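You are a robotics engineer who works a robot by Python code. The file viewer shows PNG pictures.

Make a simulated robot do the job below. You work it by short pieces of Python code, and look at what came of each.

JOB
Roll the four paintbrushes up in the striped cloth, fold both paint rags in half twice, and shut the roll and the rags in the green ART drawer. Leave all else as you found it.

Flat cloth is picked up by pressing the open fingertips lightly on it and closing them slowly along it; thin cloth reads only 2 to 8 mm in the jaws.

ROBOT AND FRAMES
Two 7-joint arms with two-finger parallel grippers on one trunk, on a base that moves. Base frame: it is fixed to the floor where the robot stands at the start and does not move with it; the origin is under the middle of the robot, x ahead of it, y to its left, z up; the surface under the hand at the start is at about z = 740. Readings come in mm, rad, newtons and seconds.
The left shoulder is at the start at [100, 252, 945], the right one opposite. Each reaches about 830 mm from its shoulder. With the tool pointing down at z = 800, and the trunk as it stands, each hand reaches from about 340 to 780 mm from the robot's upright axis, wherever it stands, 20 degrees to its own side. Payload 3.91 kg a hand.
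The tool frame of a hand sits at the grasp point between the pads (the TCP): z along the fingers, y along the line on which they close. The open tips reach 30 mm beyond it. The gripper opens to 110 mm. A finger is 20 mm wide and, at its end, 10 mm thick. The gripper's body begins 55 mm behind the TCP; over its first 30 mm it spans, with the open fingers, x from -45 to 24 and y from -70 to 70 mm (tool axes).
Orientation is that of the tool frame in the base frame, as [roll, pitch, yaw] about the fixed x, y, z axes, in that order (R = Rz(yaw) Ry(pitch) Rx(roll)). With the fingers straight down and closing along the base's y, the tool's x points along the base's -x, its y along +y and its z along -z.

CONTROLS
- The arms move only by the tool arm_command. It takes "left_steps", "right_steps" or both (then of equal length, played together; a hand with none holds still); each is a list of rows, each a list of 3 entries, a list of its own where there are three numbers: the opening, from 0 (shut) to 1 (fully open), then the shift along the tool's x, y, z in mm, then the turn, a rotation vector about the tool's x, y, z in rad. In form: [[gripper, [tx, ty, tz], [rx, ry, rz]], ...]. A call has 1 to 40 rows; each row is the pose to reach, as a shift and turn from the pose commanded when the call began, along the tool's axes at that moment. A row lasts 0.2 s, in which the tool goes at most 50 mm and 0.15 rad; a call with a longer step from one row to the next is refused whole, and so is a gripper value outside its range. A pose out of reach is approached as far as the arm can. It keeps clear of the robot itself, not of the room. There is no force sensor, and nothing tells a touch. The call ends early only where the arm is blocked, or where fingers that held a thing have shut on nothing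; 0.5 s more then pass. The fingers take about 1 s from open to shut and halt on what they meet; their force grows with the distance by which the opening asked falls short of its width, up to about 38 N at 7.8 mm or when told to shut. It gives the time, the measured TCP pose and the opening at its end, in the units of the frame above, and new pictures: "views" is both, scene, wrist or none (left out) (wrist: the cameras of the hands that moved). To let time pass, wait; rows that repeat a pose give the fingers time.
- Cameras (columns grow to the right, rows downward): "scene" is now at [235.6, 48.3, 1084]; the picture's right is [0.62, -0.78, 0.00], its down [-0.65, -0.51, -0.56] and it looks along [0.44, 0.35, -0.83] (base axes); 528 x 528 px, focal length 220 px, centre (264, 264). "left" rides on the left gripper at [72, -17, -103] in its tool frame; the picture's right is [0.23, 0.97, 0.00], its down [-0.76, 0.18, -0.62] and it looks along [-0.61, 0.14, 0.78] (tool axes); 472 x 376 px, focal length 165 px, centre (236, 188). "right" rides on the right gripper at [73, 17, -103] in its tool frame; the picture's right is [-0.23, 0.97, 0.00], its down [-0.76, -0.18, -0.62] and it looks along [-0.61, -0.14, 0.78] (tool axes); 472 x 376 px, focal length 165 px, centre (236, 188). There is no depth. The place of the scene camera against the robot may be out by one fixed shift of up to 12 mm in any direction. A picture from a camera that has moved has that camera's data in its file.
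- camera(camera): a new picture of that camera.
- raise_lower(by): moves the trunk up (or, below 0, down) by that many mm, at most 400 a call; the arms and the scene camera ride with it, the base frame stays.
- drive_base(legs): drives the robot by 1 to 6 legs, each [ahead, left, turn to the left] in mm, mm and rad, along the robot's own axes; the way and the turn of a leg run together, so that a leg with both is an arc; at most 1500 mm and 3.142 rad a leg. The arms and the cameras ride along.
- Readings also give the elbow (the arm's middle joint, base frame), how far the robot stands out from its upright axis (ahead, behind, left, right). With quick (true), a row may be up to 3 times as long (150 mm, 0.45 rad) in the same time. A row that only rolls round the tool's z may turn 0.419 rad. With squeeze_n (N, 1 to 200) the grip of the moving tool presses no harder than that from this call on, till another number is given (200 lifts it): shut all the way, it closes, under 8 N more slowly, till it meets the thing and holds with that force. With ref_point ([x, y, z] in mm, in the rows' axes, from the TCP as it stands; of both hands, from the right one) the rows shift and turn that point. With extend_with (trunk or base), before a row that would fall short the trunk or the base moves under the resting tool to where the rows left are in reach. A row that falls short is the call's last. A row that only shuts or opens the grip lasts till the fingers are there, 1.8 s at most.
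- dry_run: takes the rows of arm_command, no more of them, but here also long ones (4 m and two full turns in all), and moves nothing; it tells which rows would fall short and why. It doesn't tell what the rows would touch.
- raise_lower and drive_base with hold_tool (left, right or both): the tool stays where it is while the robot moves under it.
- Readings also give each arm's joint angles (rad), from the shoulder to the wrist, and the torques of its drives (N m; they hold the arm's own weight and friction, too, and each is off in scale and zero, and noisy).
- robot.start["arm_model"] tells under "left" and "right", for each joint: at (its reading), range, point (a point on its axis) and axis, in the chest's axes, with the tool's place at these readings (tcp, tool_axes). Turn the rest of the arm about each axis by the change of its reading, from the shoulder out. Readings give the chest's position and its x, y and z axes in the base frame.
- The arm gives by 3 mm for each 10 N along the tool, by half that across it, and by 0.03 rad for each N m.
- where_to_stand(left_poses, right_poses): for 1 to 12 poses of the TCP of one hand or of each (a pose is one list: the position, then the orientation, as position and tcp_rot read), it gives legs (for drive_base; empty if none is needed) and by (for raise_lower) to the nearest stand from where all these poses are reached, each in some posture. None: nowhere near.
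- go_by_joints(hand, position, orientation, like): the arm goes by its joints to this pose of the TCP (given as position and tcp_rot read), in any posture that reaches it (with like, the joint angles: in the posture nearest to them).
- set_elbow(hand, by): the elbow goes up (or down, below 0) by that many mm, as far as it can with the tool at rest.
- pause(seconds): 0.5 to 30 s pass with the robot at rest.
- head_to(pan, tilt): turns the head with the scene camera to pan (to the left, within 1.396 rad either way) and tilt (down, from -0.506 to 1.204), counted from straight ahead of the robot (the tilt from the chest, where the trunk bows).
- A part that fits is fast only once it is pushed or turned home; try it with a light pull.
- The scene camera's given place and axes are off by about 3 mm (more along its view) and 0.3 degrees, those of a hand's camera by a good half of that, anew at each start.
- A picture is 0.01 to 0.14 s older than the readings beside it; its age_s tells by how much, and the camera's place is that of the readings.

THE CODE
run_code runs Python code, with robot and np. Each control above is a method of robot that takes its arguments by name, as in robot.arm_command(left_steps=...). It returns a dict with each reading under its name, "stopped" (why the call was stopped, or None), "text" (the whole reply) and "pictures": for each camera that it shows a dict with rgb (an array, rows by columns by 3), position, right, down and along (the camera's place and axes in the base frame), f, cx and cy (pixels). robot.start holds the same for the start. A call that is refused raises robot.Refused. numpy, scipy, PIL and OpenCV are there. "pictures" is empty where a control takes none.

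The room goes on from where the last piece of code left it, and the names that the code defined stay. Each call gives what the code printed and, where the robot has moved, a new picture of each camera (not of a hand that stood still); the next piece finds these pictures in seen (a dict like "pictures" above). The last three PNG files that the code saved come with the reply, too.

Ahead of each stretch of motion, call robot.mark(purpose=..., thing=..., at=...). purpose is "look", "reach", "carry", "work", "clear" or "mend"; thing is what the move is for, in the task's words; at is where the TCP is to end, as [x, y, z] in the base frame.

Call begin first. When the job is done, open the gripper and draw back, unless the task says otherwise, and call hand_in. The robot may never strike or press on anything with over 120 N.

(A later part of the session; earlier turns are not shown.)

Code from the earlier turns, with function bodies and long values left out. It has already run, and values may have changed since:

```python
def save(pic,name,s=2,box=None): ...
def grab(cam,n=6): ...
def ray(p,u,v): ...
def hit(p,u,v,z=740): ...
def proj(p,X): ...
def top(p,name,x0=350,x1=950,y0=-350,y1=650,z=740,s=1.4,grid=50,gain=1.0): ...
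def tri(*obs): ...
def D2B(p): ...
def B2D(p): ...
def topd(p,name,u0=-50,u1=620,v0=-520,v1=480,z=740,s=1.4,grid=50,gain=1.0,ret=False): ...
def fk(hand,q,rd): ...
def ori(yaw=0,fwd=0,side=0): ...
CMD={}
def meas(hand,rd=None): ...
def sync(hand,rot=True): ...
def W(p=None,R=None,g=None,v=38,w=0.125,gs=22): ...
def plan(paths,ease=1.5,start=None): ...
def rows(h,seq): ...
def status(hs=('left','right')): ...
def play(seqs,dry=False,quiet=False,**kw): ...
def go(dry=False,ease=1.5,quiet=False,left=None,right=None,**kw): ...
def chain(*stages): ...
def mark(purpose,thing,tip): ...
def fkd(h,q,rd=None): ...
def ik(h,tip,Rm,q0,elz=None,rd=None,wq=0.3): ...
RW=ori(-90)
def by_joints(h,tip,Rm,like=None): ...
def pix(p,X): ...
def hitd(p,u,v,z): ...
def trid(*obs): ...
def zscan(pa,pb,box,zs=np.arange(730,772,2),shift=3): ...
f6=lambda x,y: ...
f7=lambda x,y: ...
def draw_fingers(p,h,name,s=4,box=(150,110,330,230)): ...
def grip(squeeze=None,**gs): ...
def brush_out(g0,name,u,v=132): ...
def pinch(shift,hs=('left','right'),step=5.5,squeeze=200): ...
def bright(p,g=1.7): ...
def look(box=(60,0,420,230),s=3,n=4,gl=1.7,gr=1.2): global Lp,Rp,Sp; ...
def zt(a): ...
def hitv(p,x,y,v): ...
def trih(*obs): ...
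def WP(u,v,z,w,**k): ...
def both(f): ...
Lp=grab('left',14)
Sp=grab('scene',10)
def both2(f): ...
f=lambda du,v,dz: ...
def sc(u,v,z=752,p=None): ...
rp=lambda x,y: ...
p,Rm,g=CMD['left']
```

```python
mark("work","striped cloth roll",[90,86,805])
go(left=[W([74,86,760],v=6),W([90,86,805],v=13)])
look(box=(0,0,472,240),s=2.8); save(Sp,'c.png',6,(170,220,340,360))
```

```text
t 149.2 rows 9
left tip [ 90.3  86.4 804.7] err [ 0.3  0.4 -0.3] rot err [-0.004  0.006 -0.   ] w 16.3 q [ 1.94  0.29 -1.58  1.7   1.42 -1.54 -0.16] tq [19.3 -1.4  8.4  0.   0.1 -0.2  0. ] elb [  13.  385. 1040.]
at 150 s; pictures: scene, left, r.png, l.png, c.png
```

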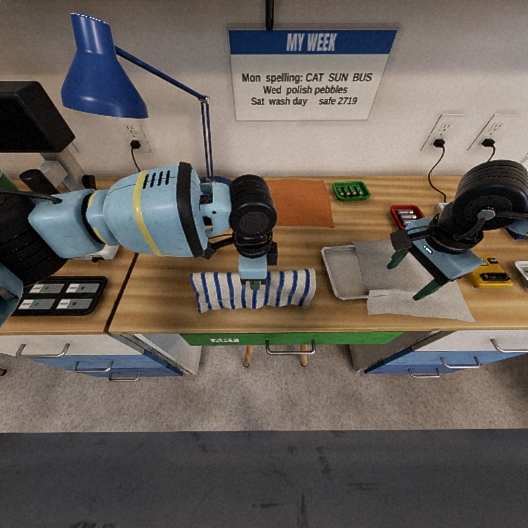

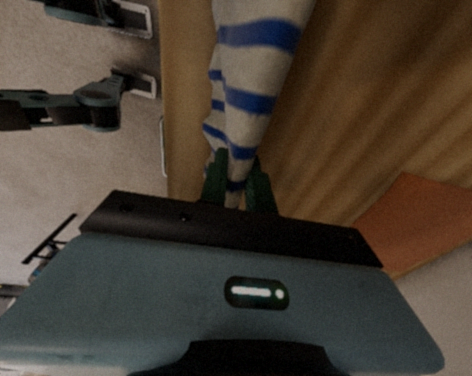

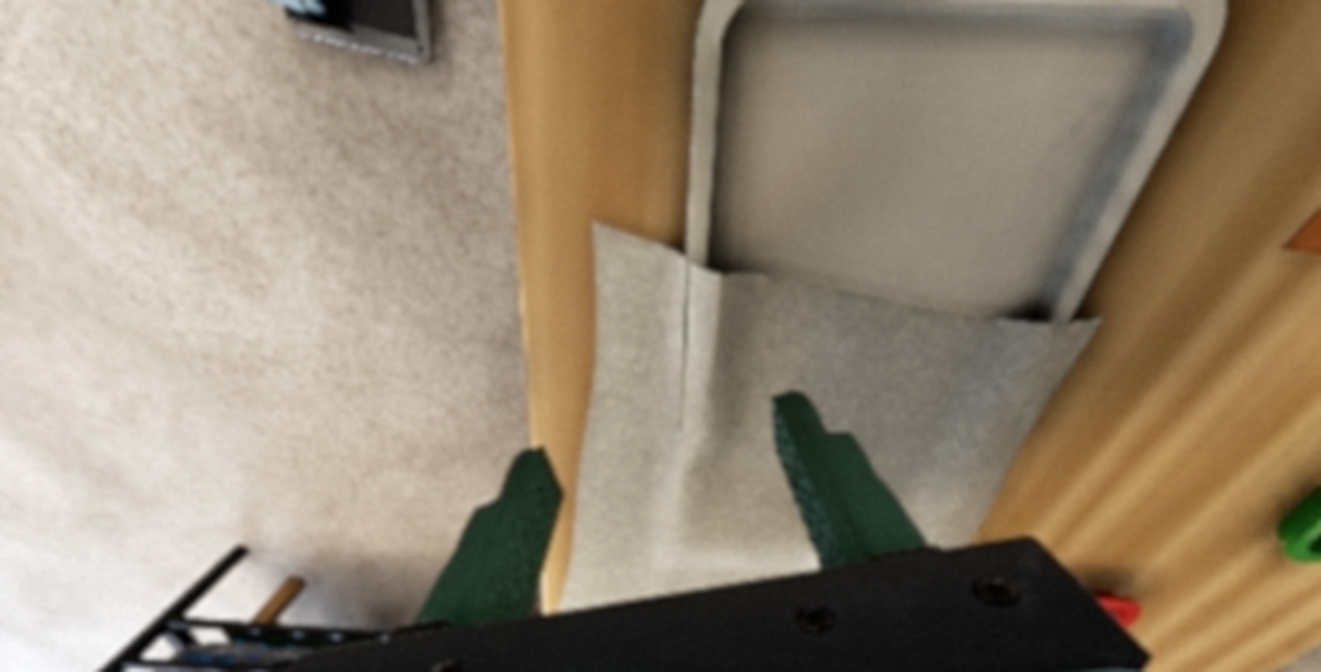

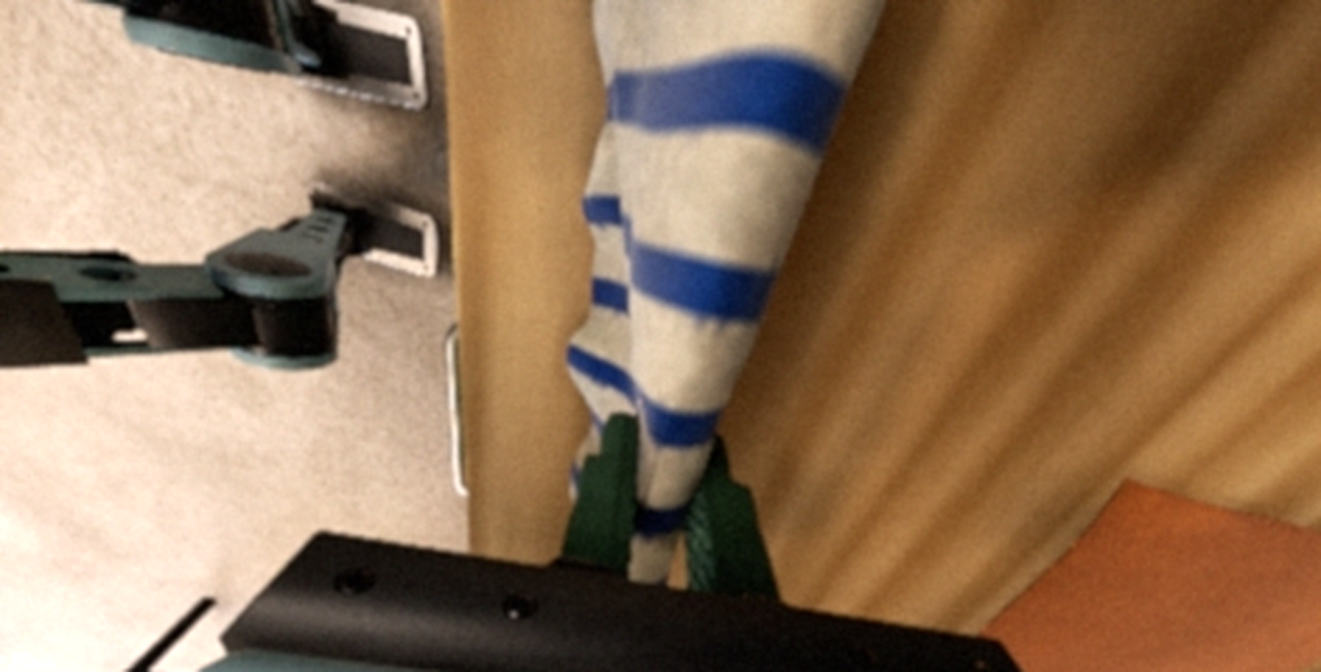

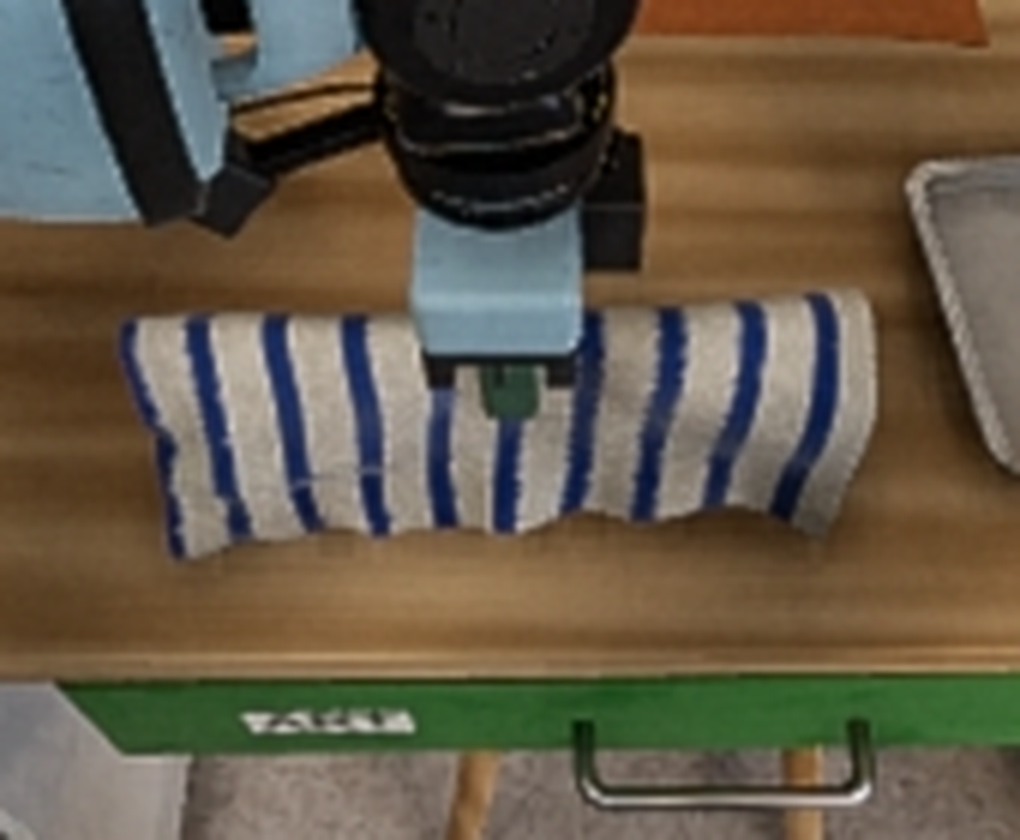

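```python
s6=lambda x,y:(Sp,170+x/6,220+y/6); lp=lambda x,y:(Lp,x/2.8,y/2.8)
print('tail edge',trid(s6(505,533),lp(568,355)),trid(s6(443,527),lp(592,290)),trid(s6(380,536),lp(585,208)))
mark("carry","striped cloth roll",[155,290,800])
go(left=[W([155,290,803],ori(0),v=26,w=0.11)],ease=2.5)
look(box=(0,0,472,300),s=2.8); save(Sp,'c.png',6,(110,200,280,360))
```

```text
tail edge (array([ 49.8,  89.7, 745.6]), [2.4, 2.4]) (array([ 55.4, 115. , 739.3]), [2.9, 2.9]) (array([ 50.1, 140.5, 741.1]), [2.4, 2.4])
t 153.5 rows 17
left tip [154.5 290.4 802.5] err [-0.5  0.4 -0.5] rot err [-0.002  0.005  0.003] w 14.7 q [ 1.88  0.74 -1.47  1.68  1.41 -1.54  0.95] tq [18.   1.   8.4  0.5 -0.  -0.   0.1] elb [ -49.  522. 1037.]
at 154 s; pictures: scene, left, r.png, l.png, c.png
```

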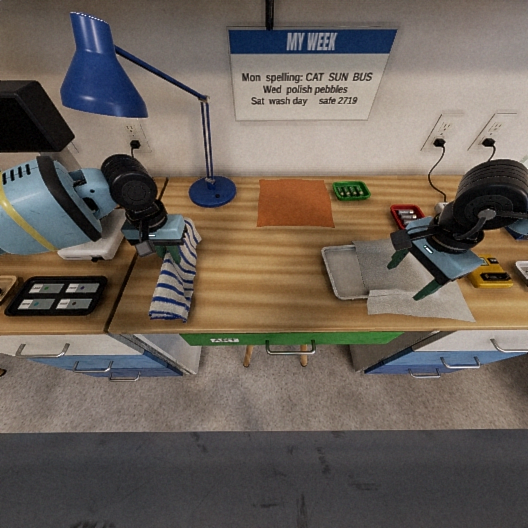

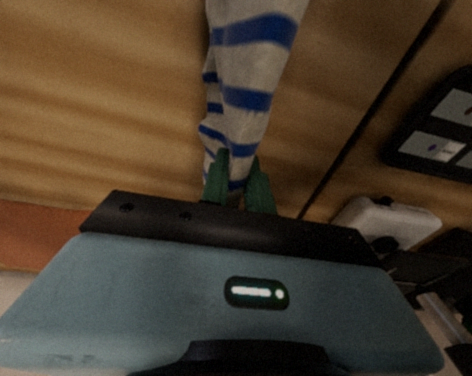

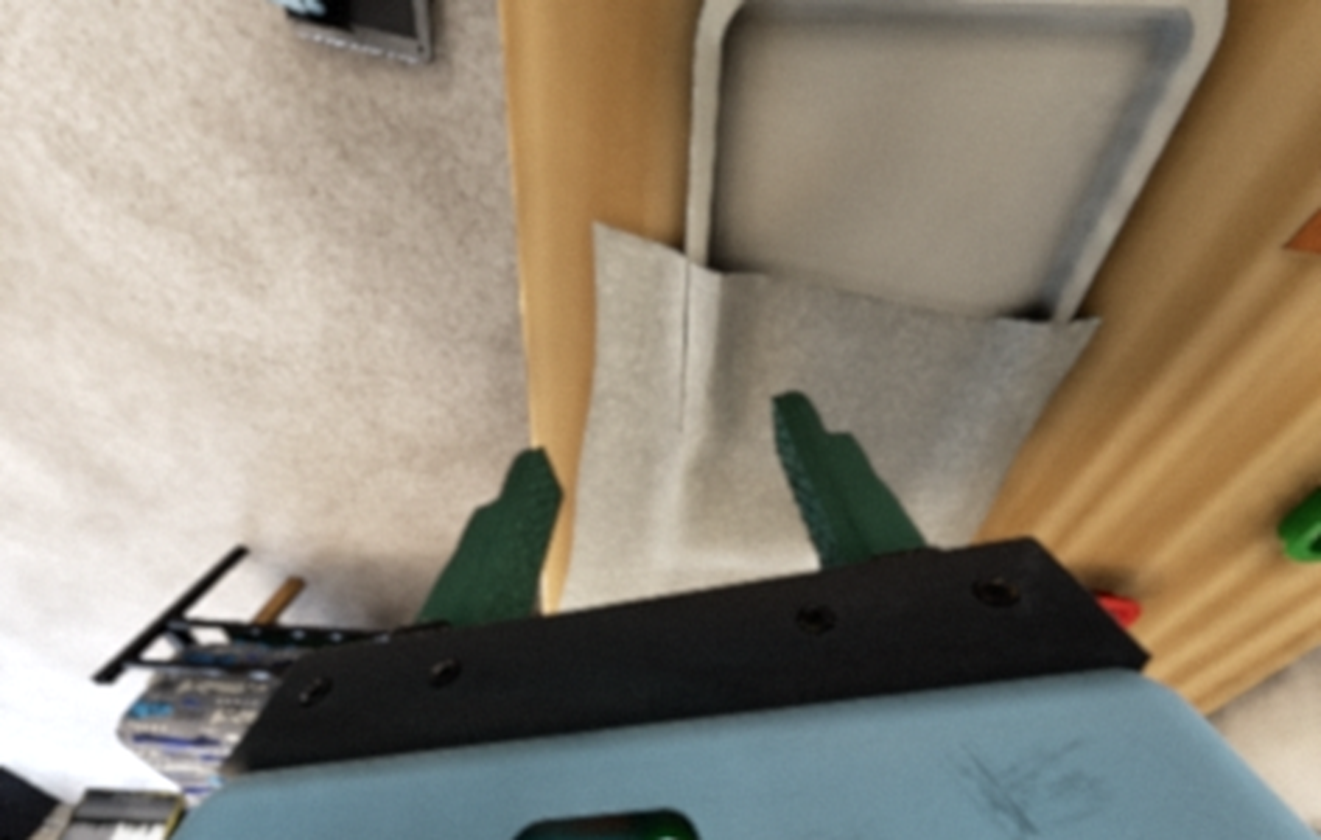

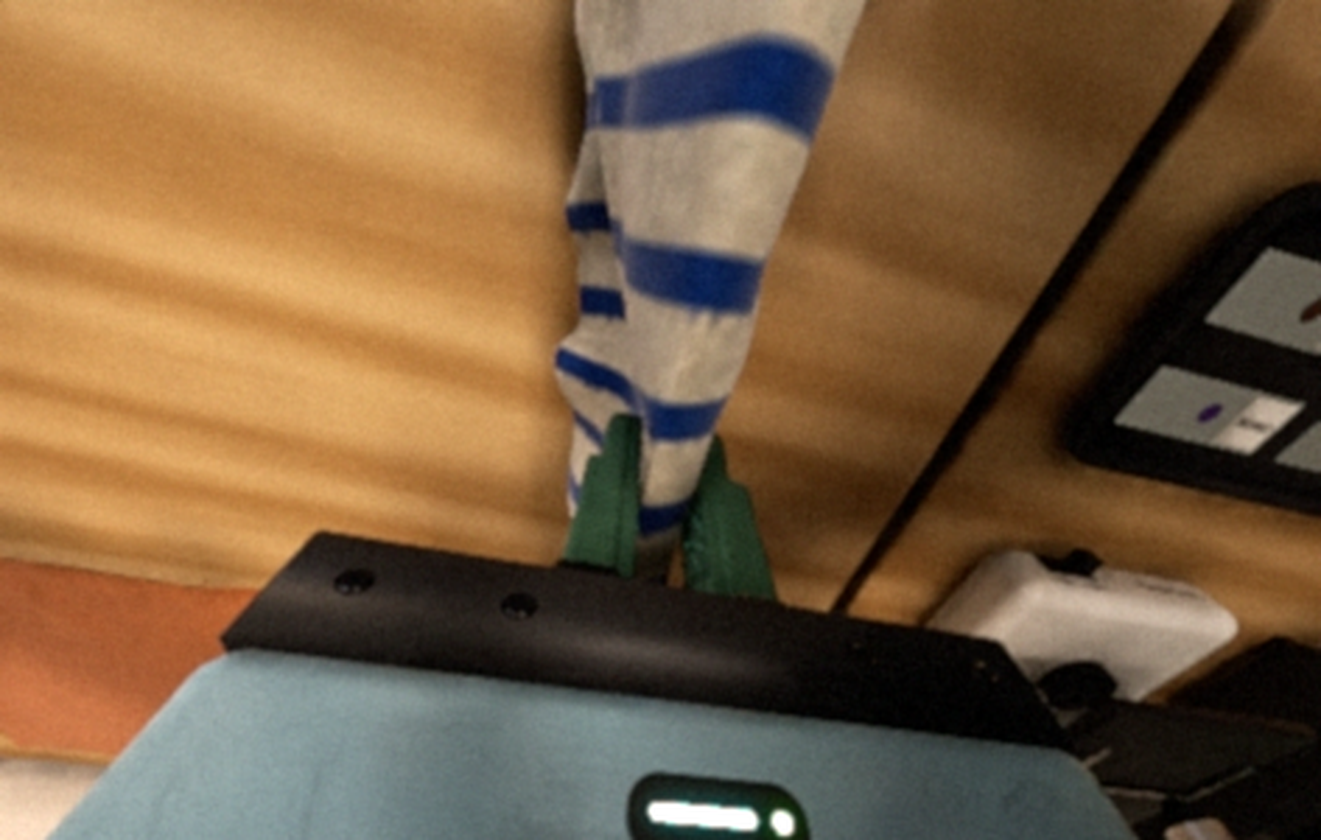

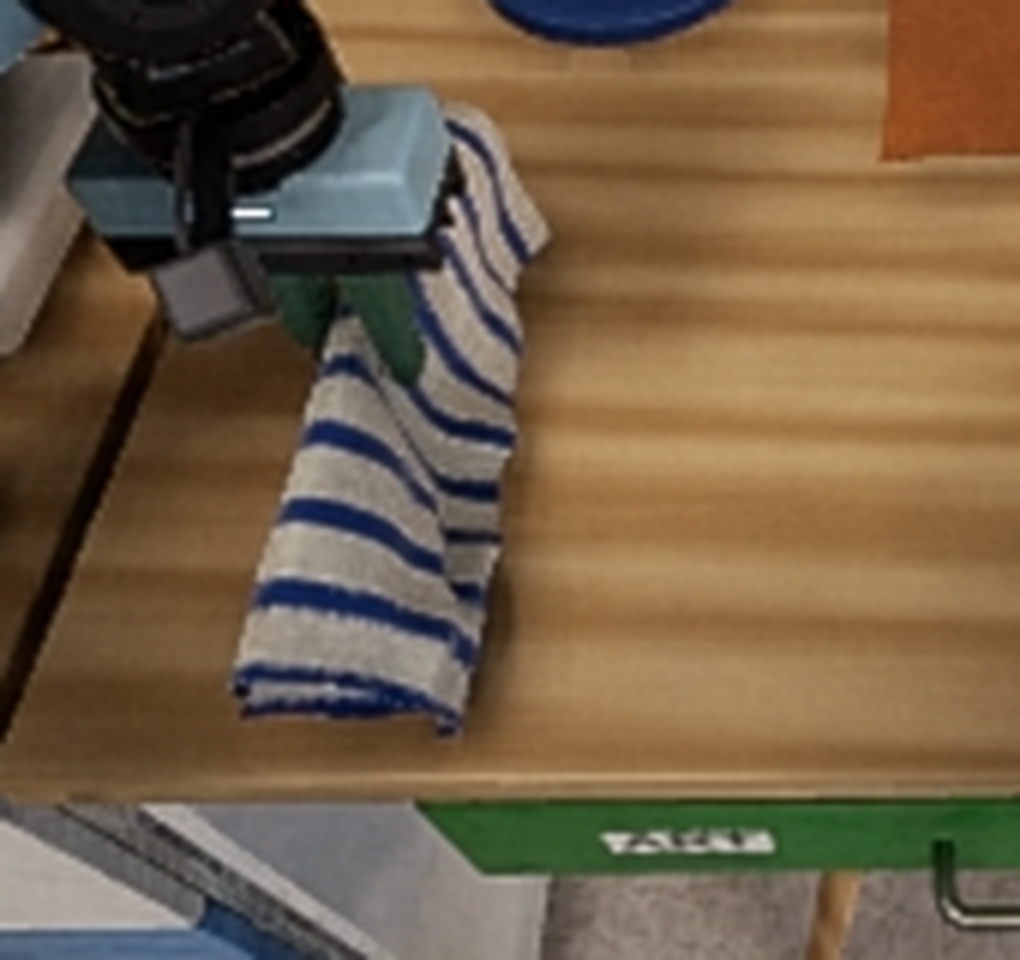

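```python
s6=lambda x,y:(Sp,110+x/6,200+y/6)
print('tail edge',trid(s6(514,438),lp(558,358)),trid(s6(498,490),lp(581,298)),trid(s6(499,537),lp(568,218)))
save(Sp,'c.png',12,(140,250,210,330))
```

```text
tail edge (array([149.3, 248.4, 752.9]), [1.9, 1.9]) (array([128.2, 253.8, 743.3]), [2.1, 2.1]) (array([103.2, 247.2, 746.8]), [2.7, 2.7])
at 154 s; pictures: c.png
```

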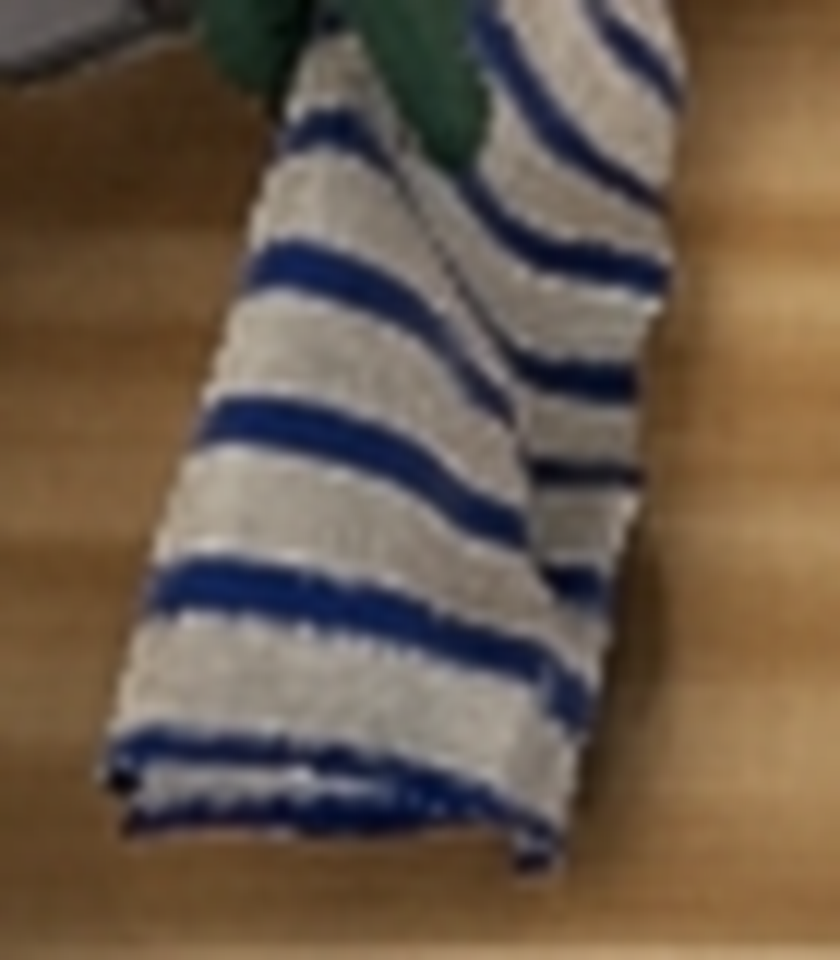

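```python
mark("work","striped cloth roll",[155,305,825])
go(left=[W([155,305,825],v=12)])
look(box=(0,0,472,300),s=2.8); save(Sp,'c.png',6,(110,200,280,360))
```

```text
t 154.7 rows 4
left tip [154.6 305.3 824.5] err [-0.4  0.3 -0.5] rot err [-0.002  0.005  0.001] w 14.7 q [ 1.92  0.78 -1.47  1.7   1.45 -1.57  0.92] tq [18.5  0.8  8.4 -0.2  0.1 -0.2  0. ] elb [ -55.  532. 1050.]
at 155 s; pictures: scene, left, r.png, l.png, c.png
```

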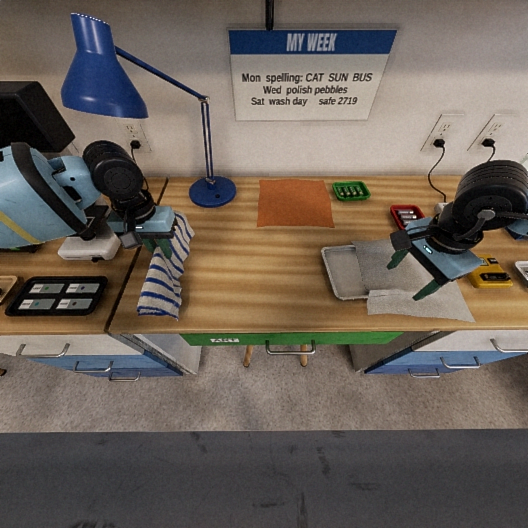

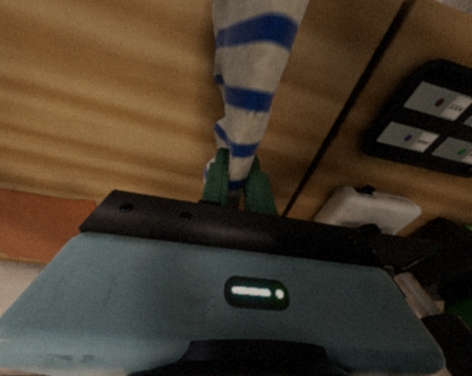

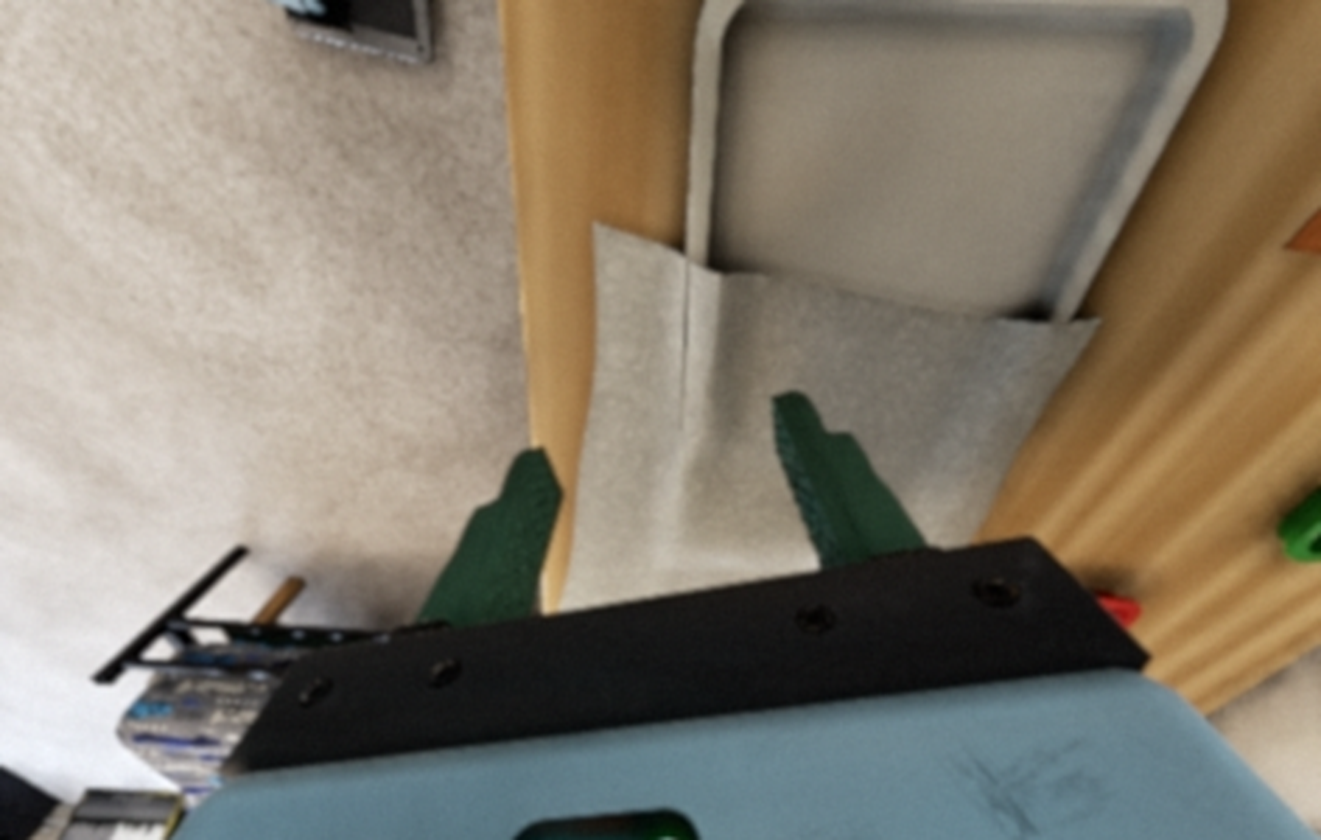

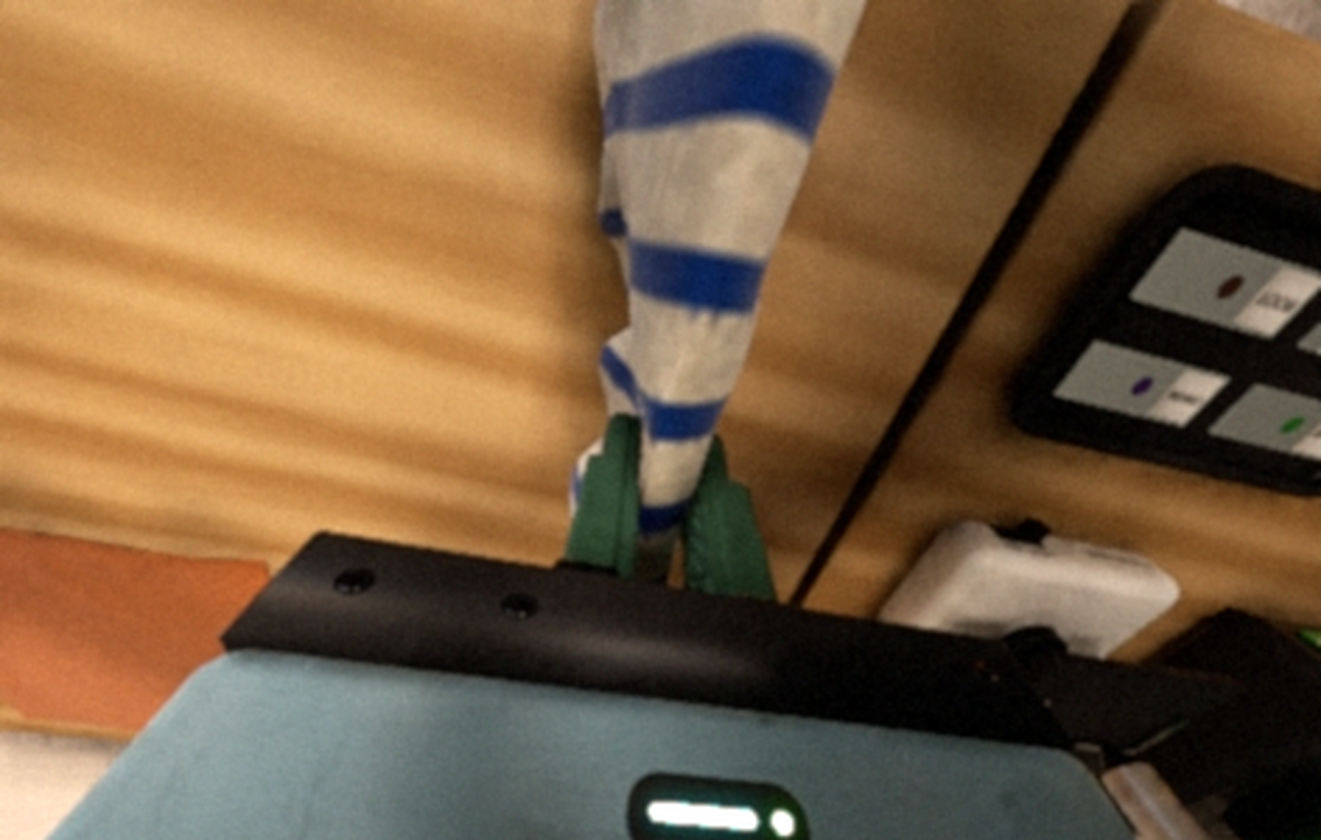

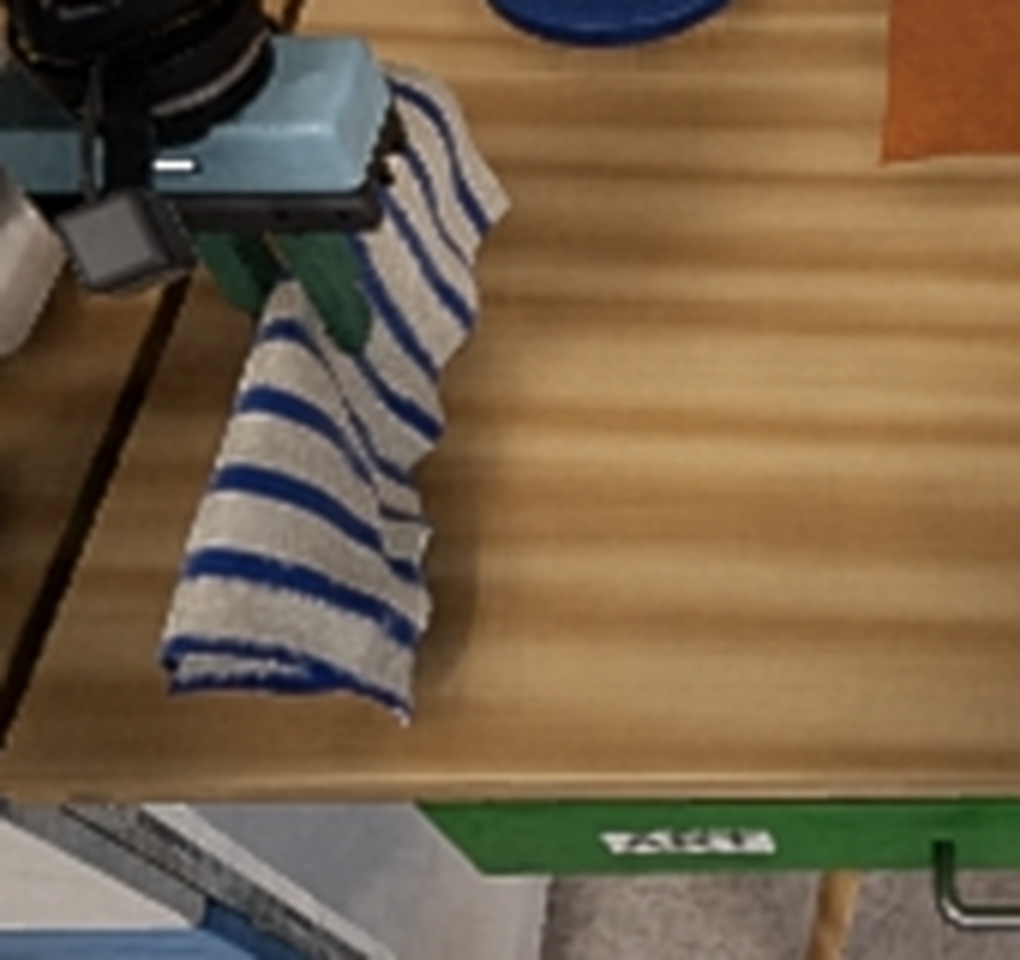

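```python
mark("work","striped cloth roll",[155,242,762])
go(left=[W([155,296,813],v=14),W([155,268,794],v=16),W([155,246,775],v=14),W([155,242,763],v=8)])
look(box=(0,0,472,300),s=2.8); save(Sp,'c.png',6,(110,200,280,360))
```

```text
t 157.1 rows 9
left tip [155.  242.2 763.7] err [0.  0.2 0.7] rot err [-0.002  0.005  0.001] w 14.7 q [ 1.84  0.61 -1.53  1.62  1.36 -1.48  1.02] tq [17.3  0.9  7.3  0.5 -0.   0.   0. ] elb [ -30.  487. 1019.]
at 157 s; pictures: scene, left, r.png, l.png, c.png
```

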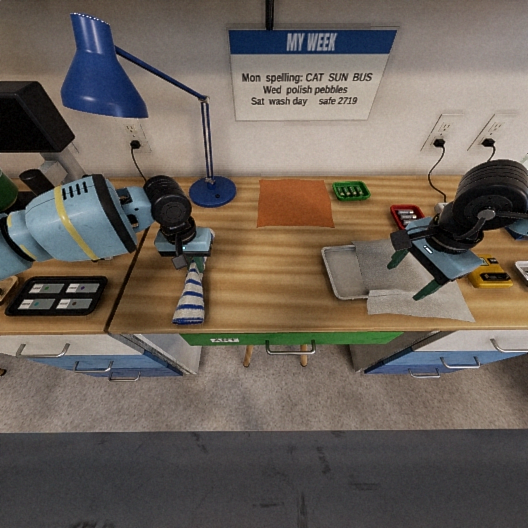

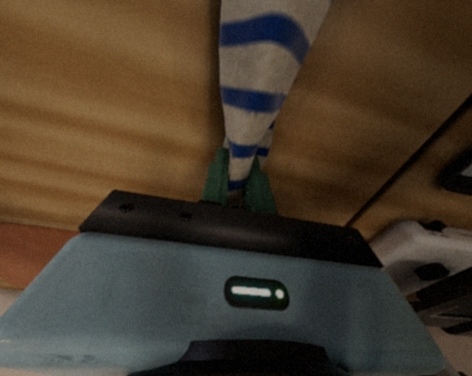

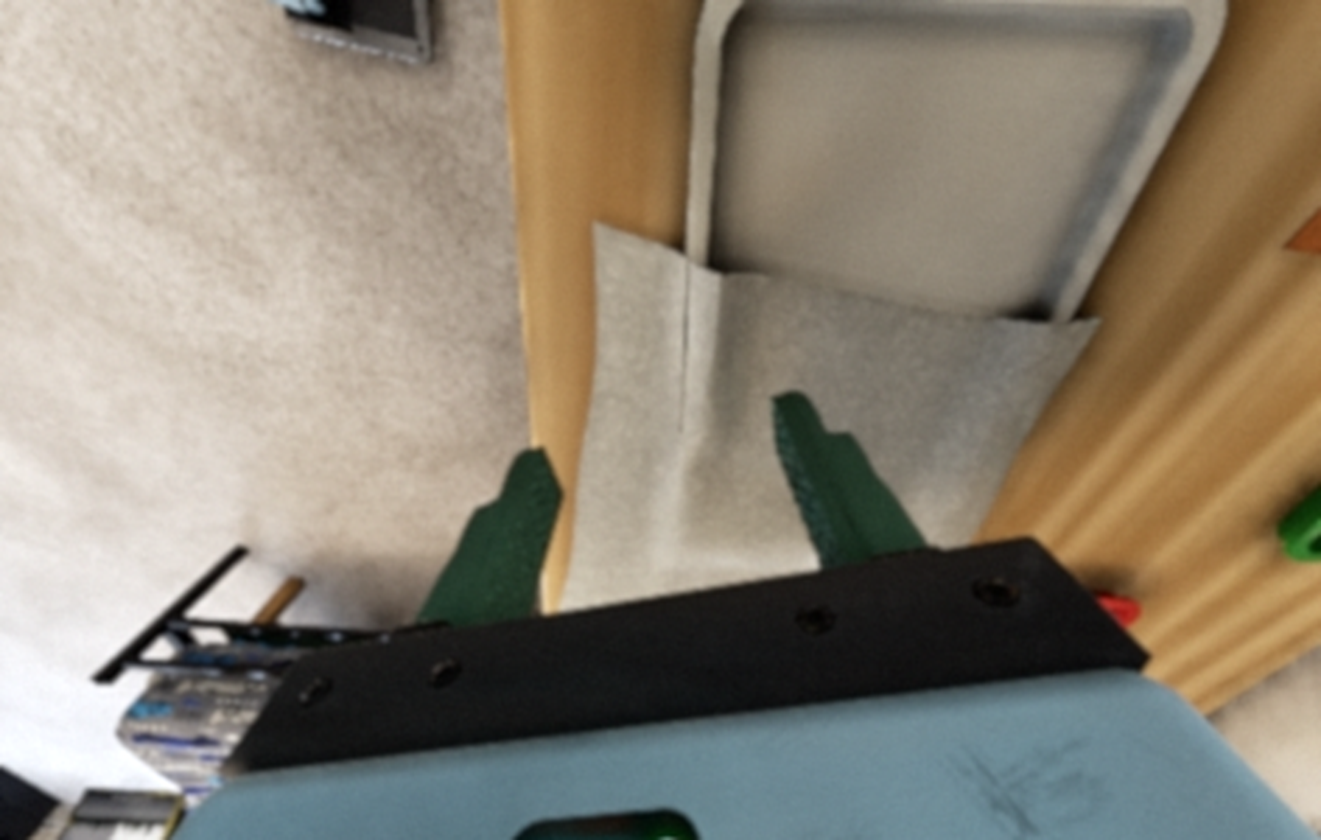

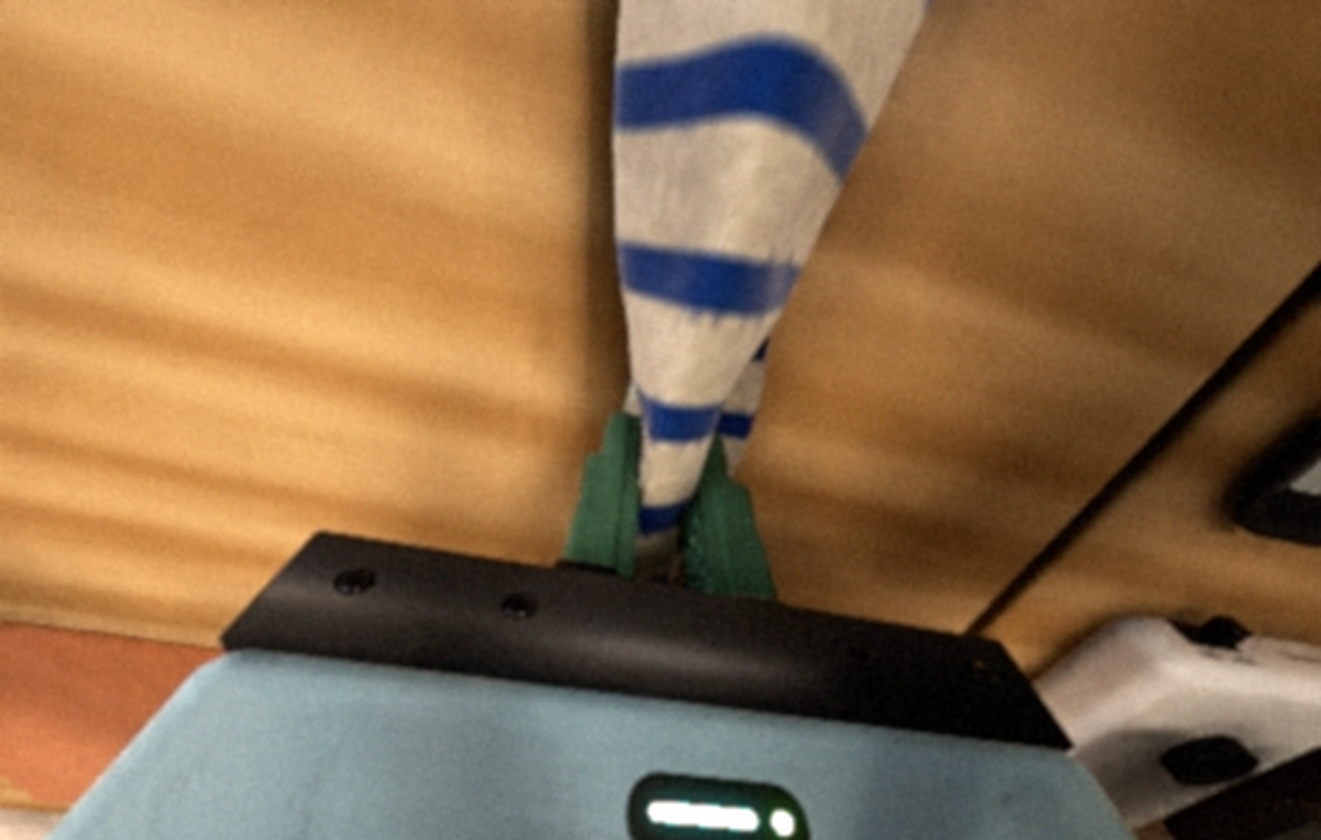

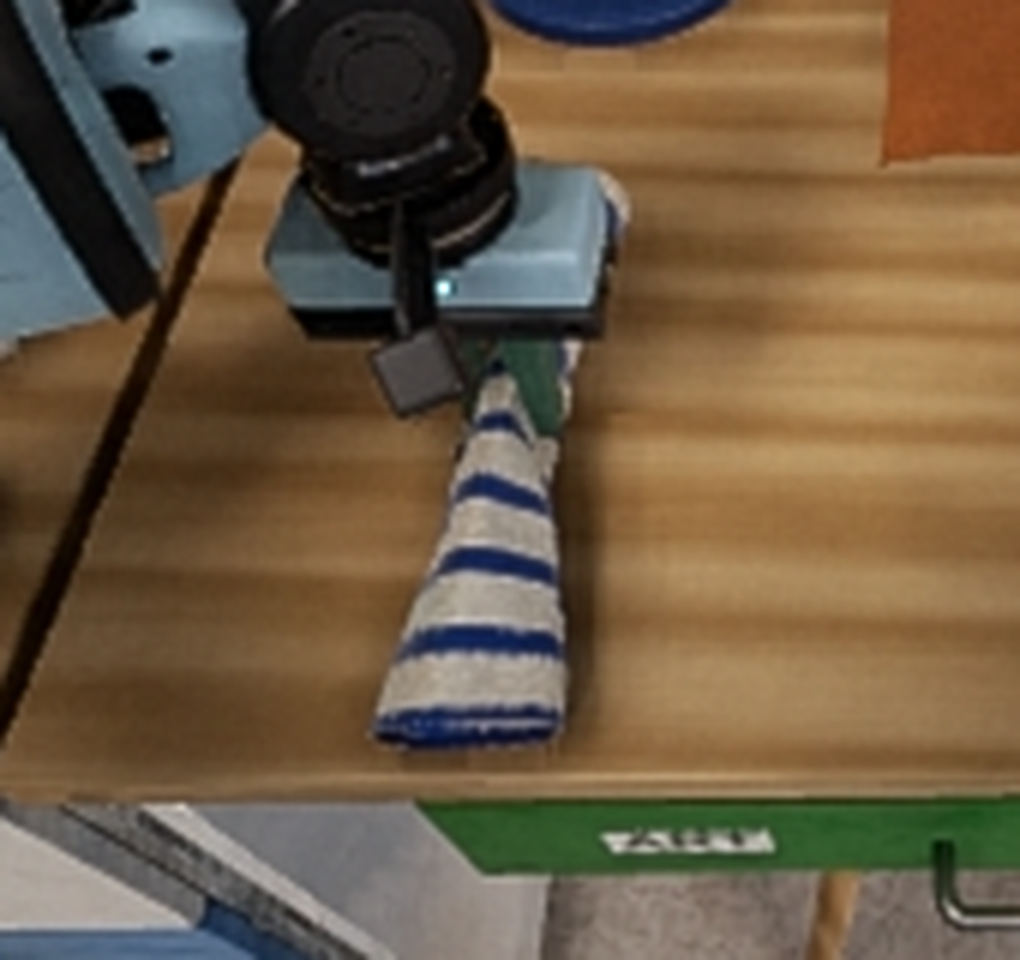

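```python
import inspect
status()
```

```text
left tip [155.  242.2 763.7] err [0.  0.2 0.7] rot err [-0.002  0.005  0.001] w 14.7 q [ 1.84  0.61 -1.53  1.62  1.36 -1.48  1.02] tq [17.3  0.9  7.3  0.5 -0.   0.   0. ] elb [ -30.  487. 1019.]
right tip [  69.5 -230.   835.2] err [-0.5 -0.   0.2] rot err [-0.004  0.005  0.004] w 70.0 q [ 2.21  1.07 -1.82  2.04 -1.59  1.42 -0.96] tq [10.6 -0.6  5.2 -0.4  0.   0.  -0. ] elb [-127. -462. 1104.]
at 157 s; pictures: none, as the robot has not moved
```

```python
look(box=(0,0,472,376),s=2)
topd(Sp,'top.png',s=1.2)
print(robot.start['text'][:3000] if 'text' in robot.start else robot.start.keys())
```

```text
time: 0.0
left_position: [367.6, 470.8, 798.5]
left_tcp_rot: [3.14, 0.007, 3.134]
left_gripper_width: 110.0
left_joint angles: [-0.696, 1.431, 1.536, 2.189, 1.639, -1.714, 0.478]
left_joint torques: [5.82, 2.15, 7.44, -1.16, 0.0, -0.13, 0.08]
left_elbow: [84.0, 585.8, 941.2]
right_position: [512.3, 1.2, 882.2]
right_tcp_rot: [3.14, -0.002, -3.132]
right_gripper_width: 110.0
right_joint angles: [2.491, 0.206, -1.501, 1.546, -1.332, 1.691, -1.785]
right_joint torques: [13.25, 1.32, 4.19, -1.94, 0.16, -0.05, 0.04]
right_elbow: [422.0, -291.0, 1028.1]
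trunk travel left (down, up): [-205.0, 310.0]
robot x, y, heading: [4.9, -4.2, -0.001]
stands out: [560.0, 320.0, 650.0, 350.0]
chest position: [84.4, 0.1, 957.9]
chest axes: [[0.7804, 0.0, -0.6253], [0.0, 1.0, 0.0], [0.6253, 0.0, 0.7804]]
head pan, tilt: [0.67, 0.976]
at 157 s; pictures: r.png, l.png, top.png
```

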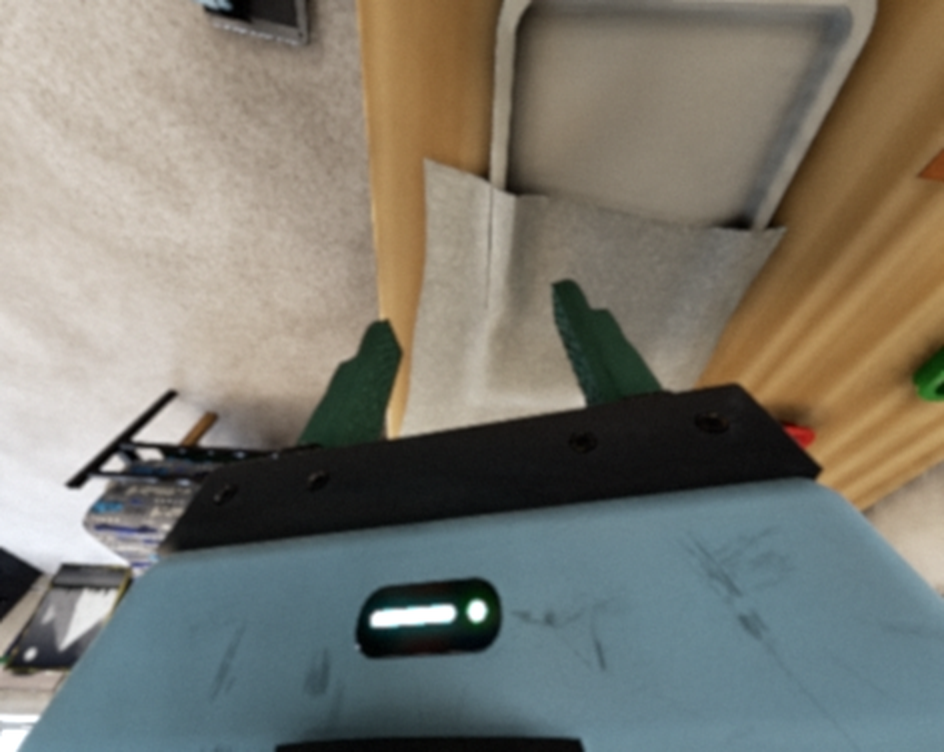

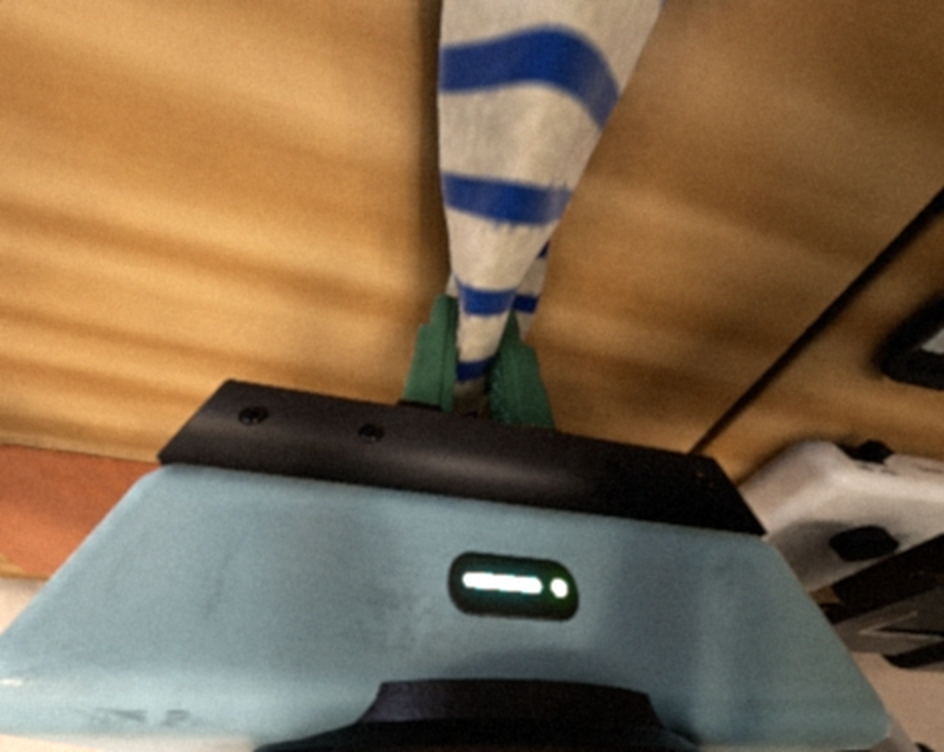

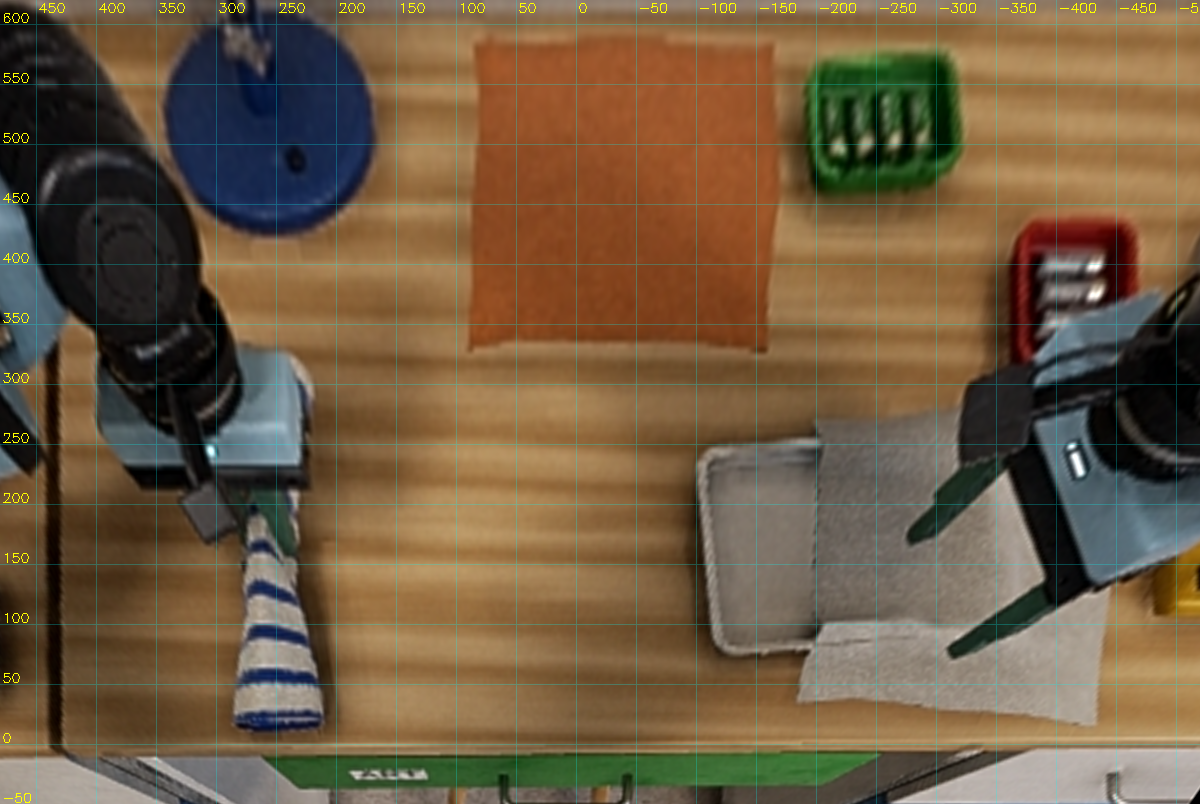

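```python
mark('clear','roll of paintbrushes',(140,225,850))
go(left=[W((155,242,761),g=50,gs=8),W((152,240,805),g=58,v=25),W((140,225,850),g=70)])
look(box=(0,0,472,376),s=2)
topd(Sp,'top.png',-30,350,100,400,z=750,s=2.5)
```

```text
t 159.9 rows 11
left tip [139.9 225.1 849.6] err [-0.1  0.1 -0.4] rot err [-0.002  0.005  0.001] w 69.9 q [ 1.97  0.61 -1.46  1.73  1.48 -1.62  1.11] tq [19.3  0.5  8.5  0.3  0.1 -0.2  0. ] elb [ -22.  488. 1056.]
at 160 s; pictures: scene, left, r.png, l.png, top.png
```

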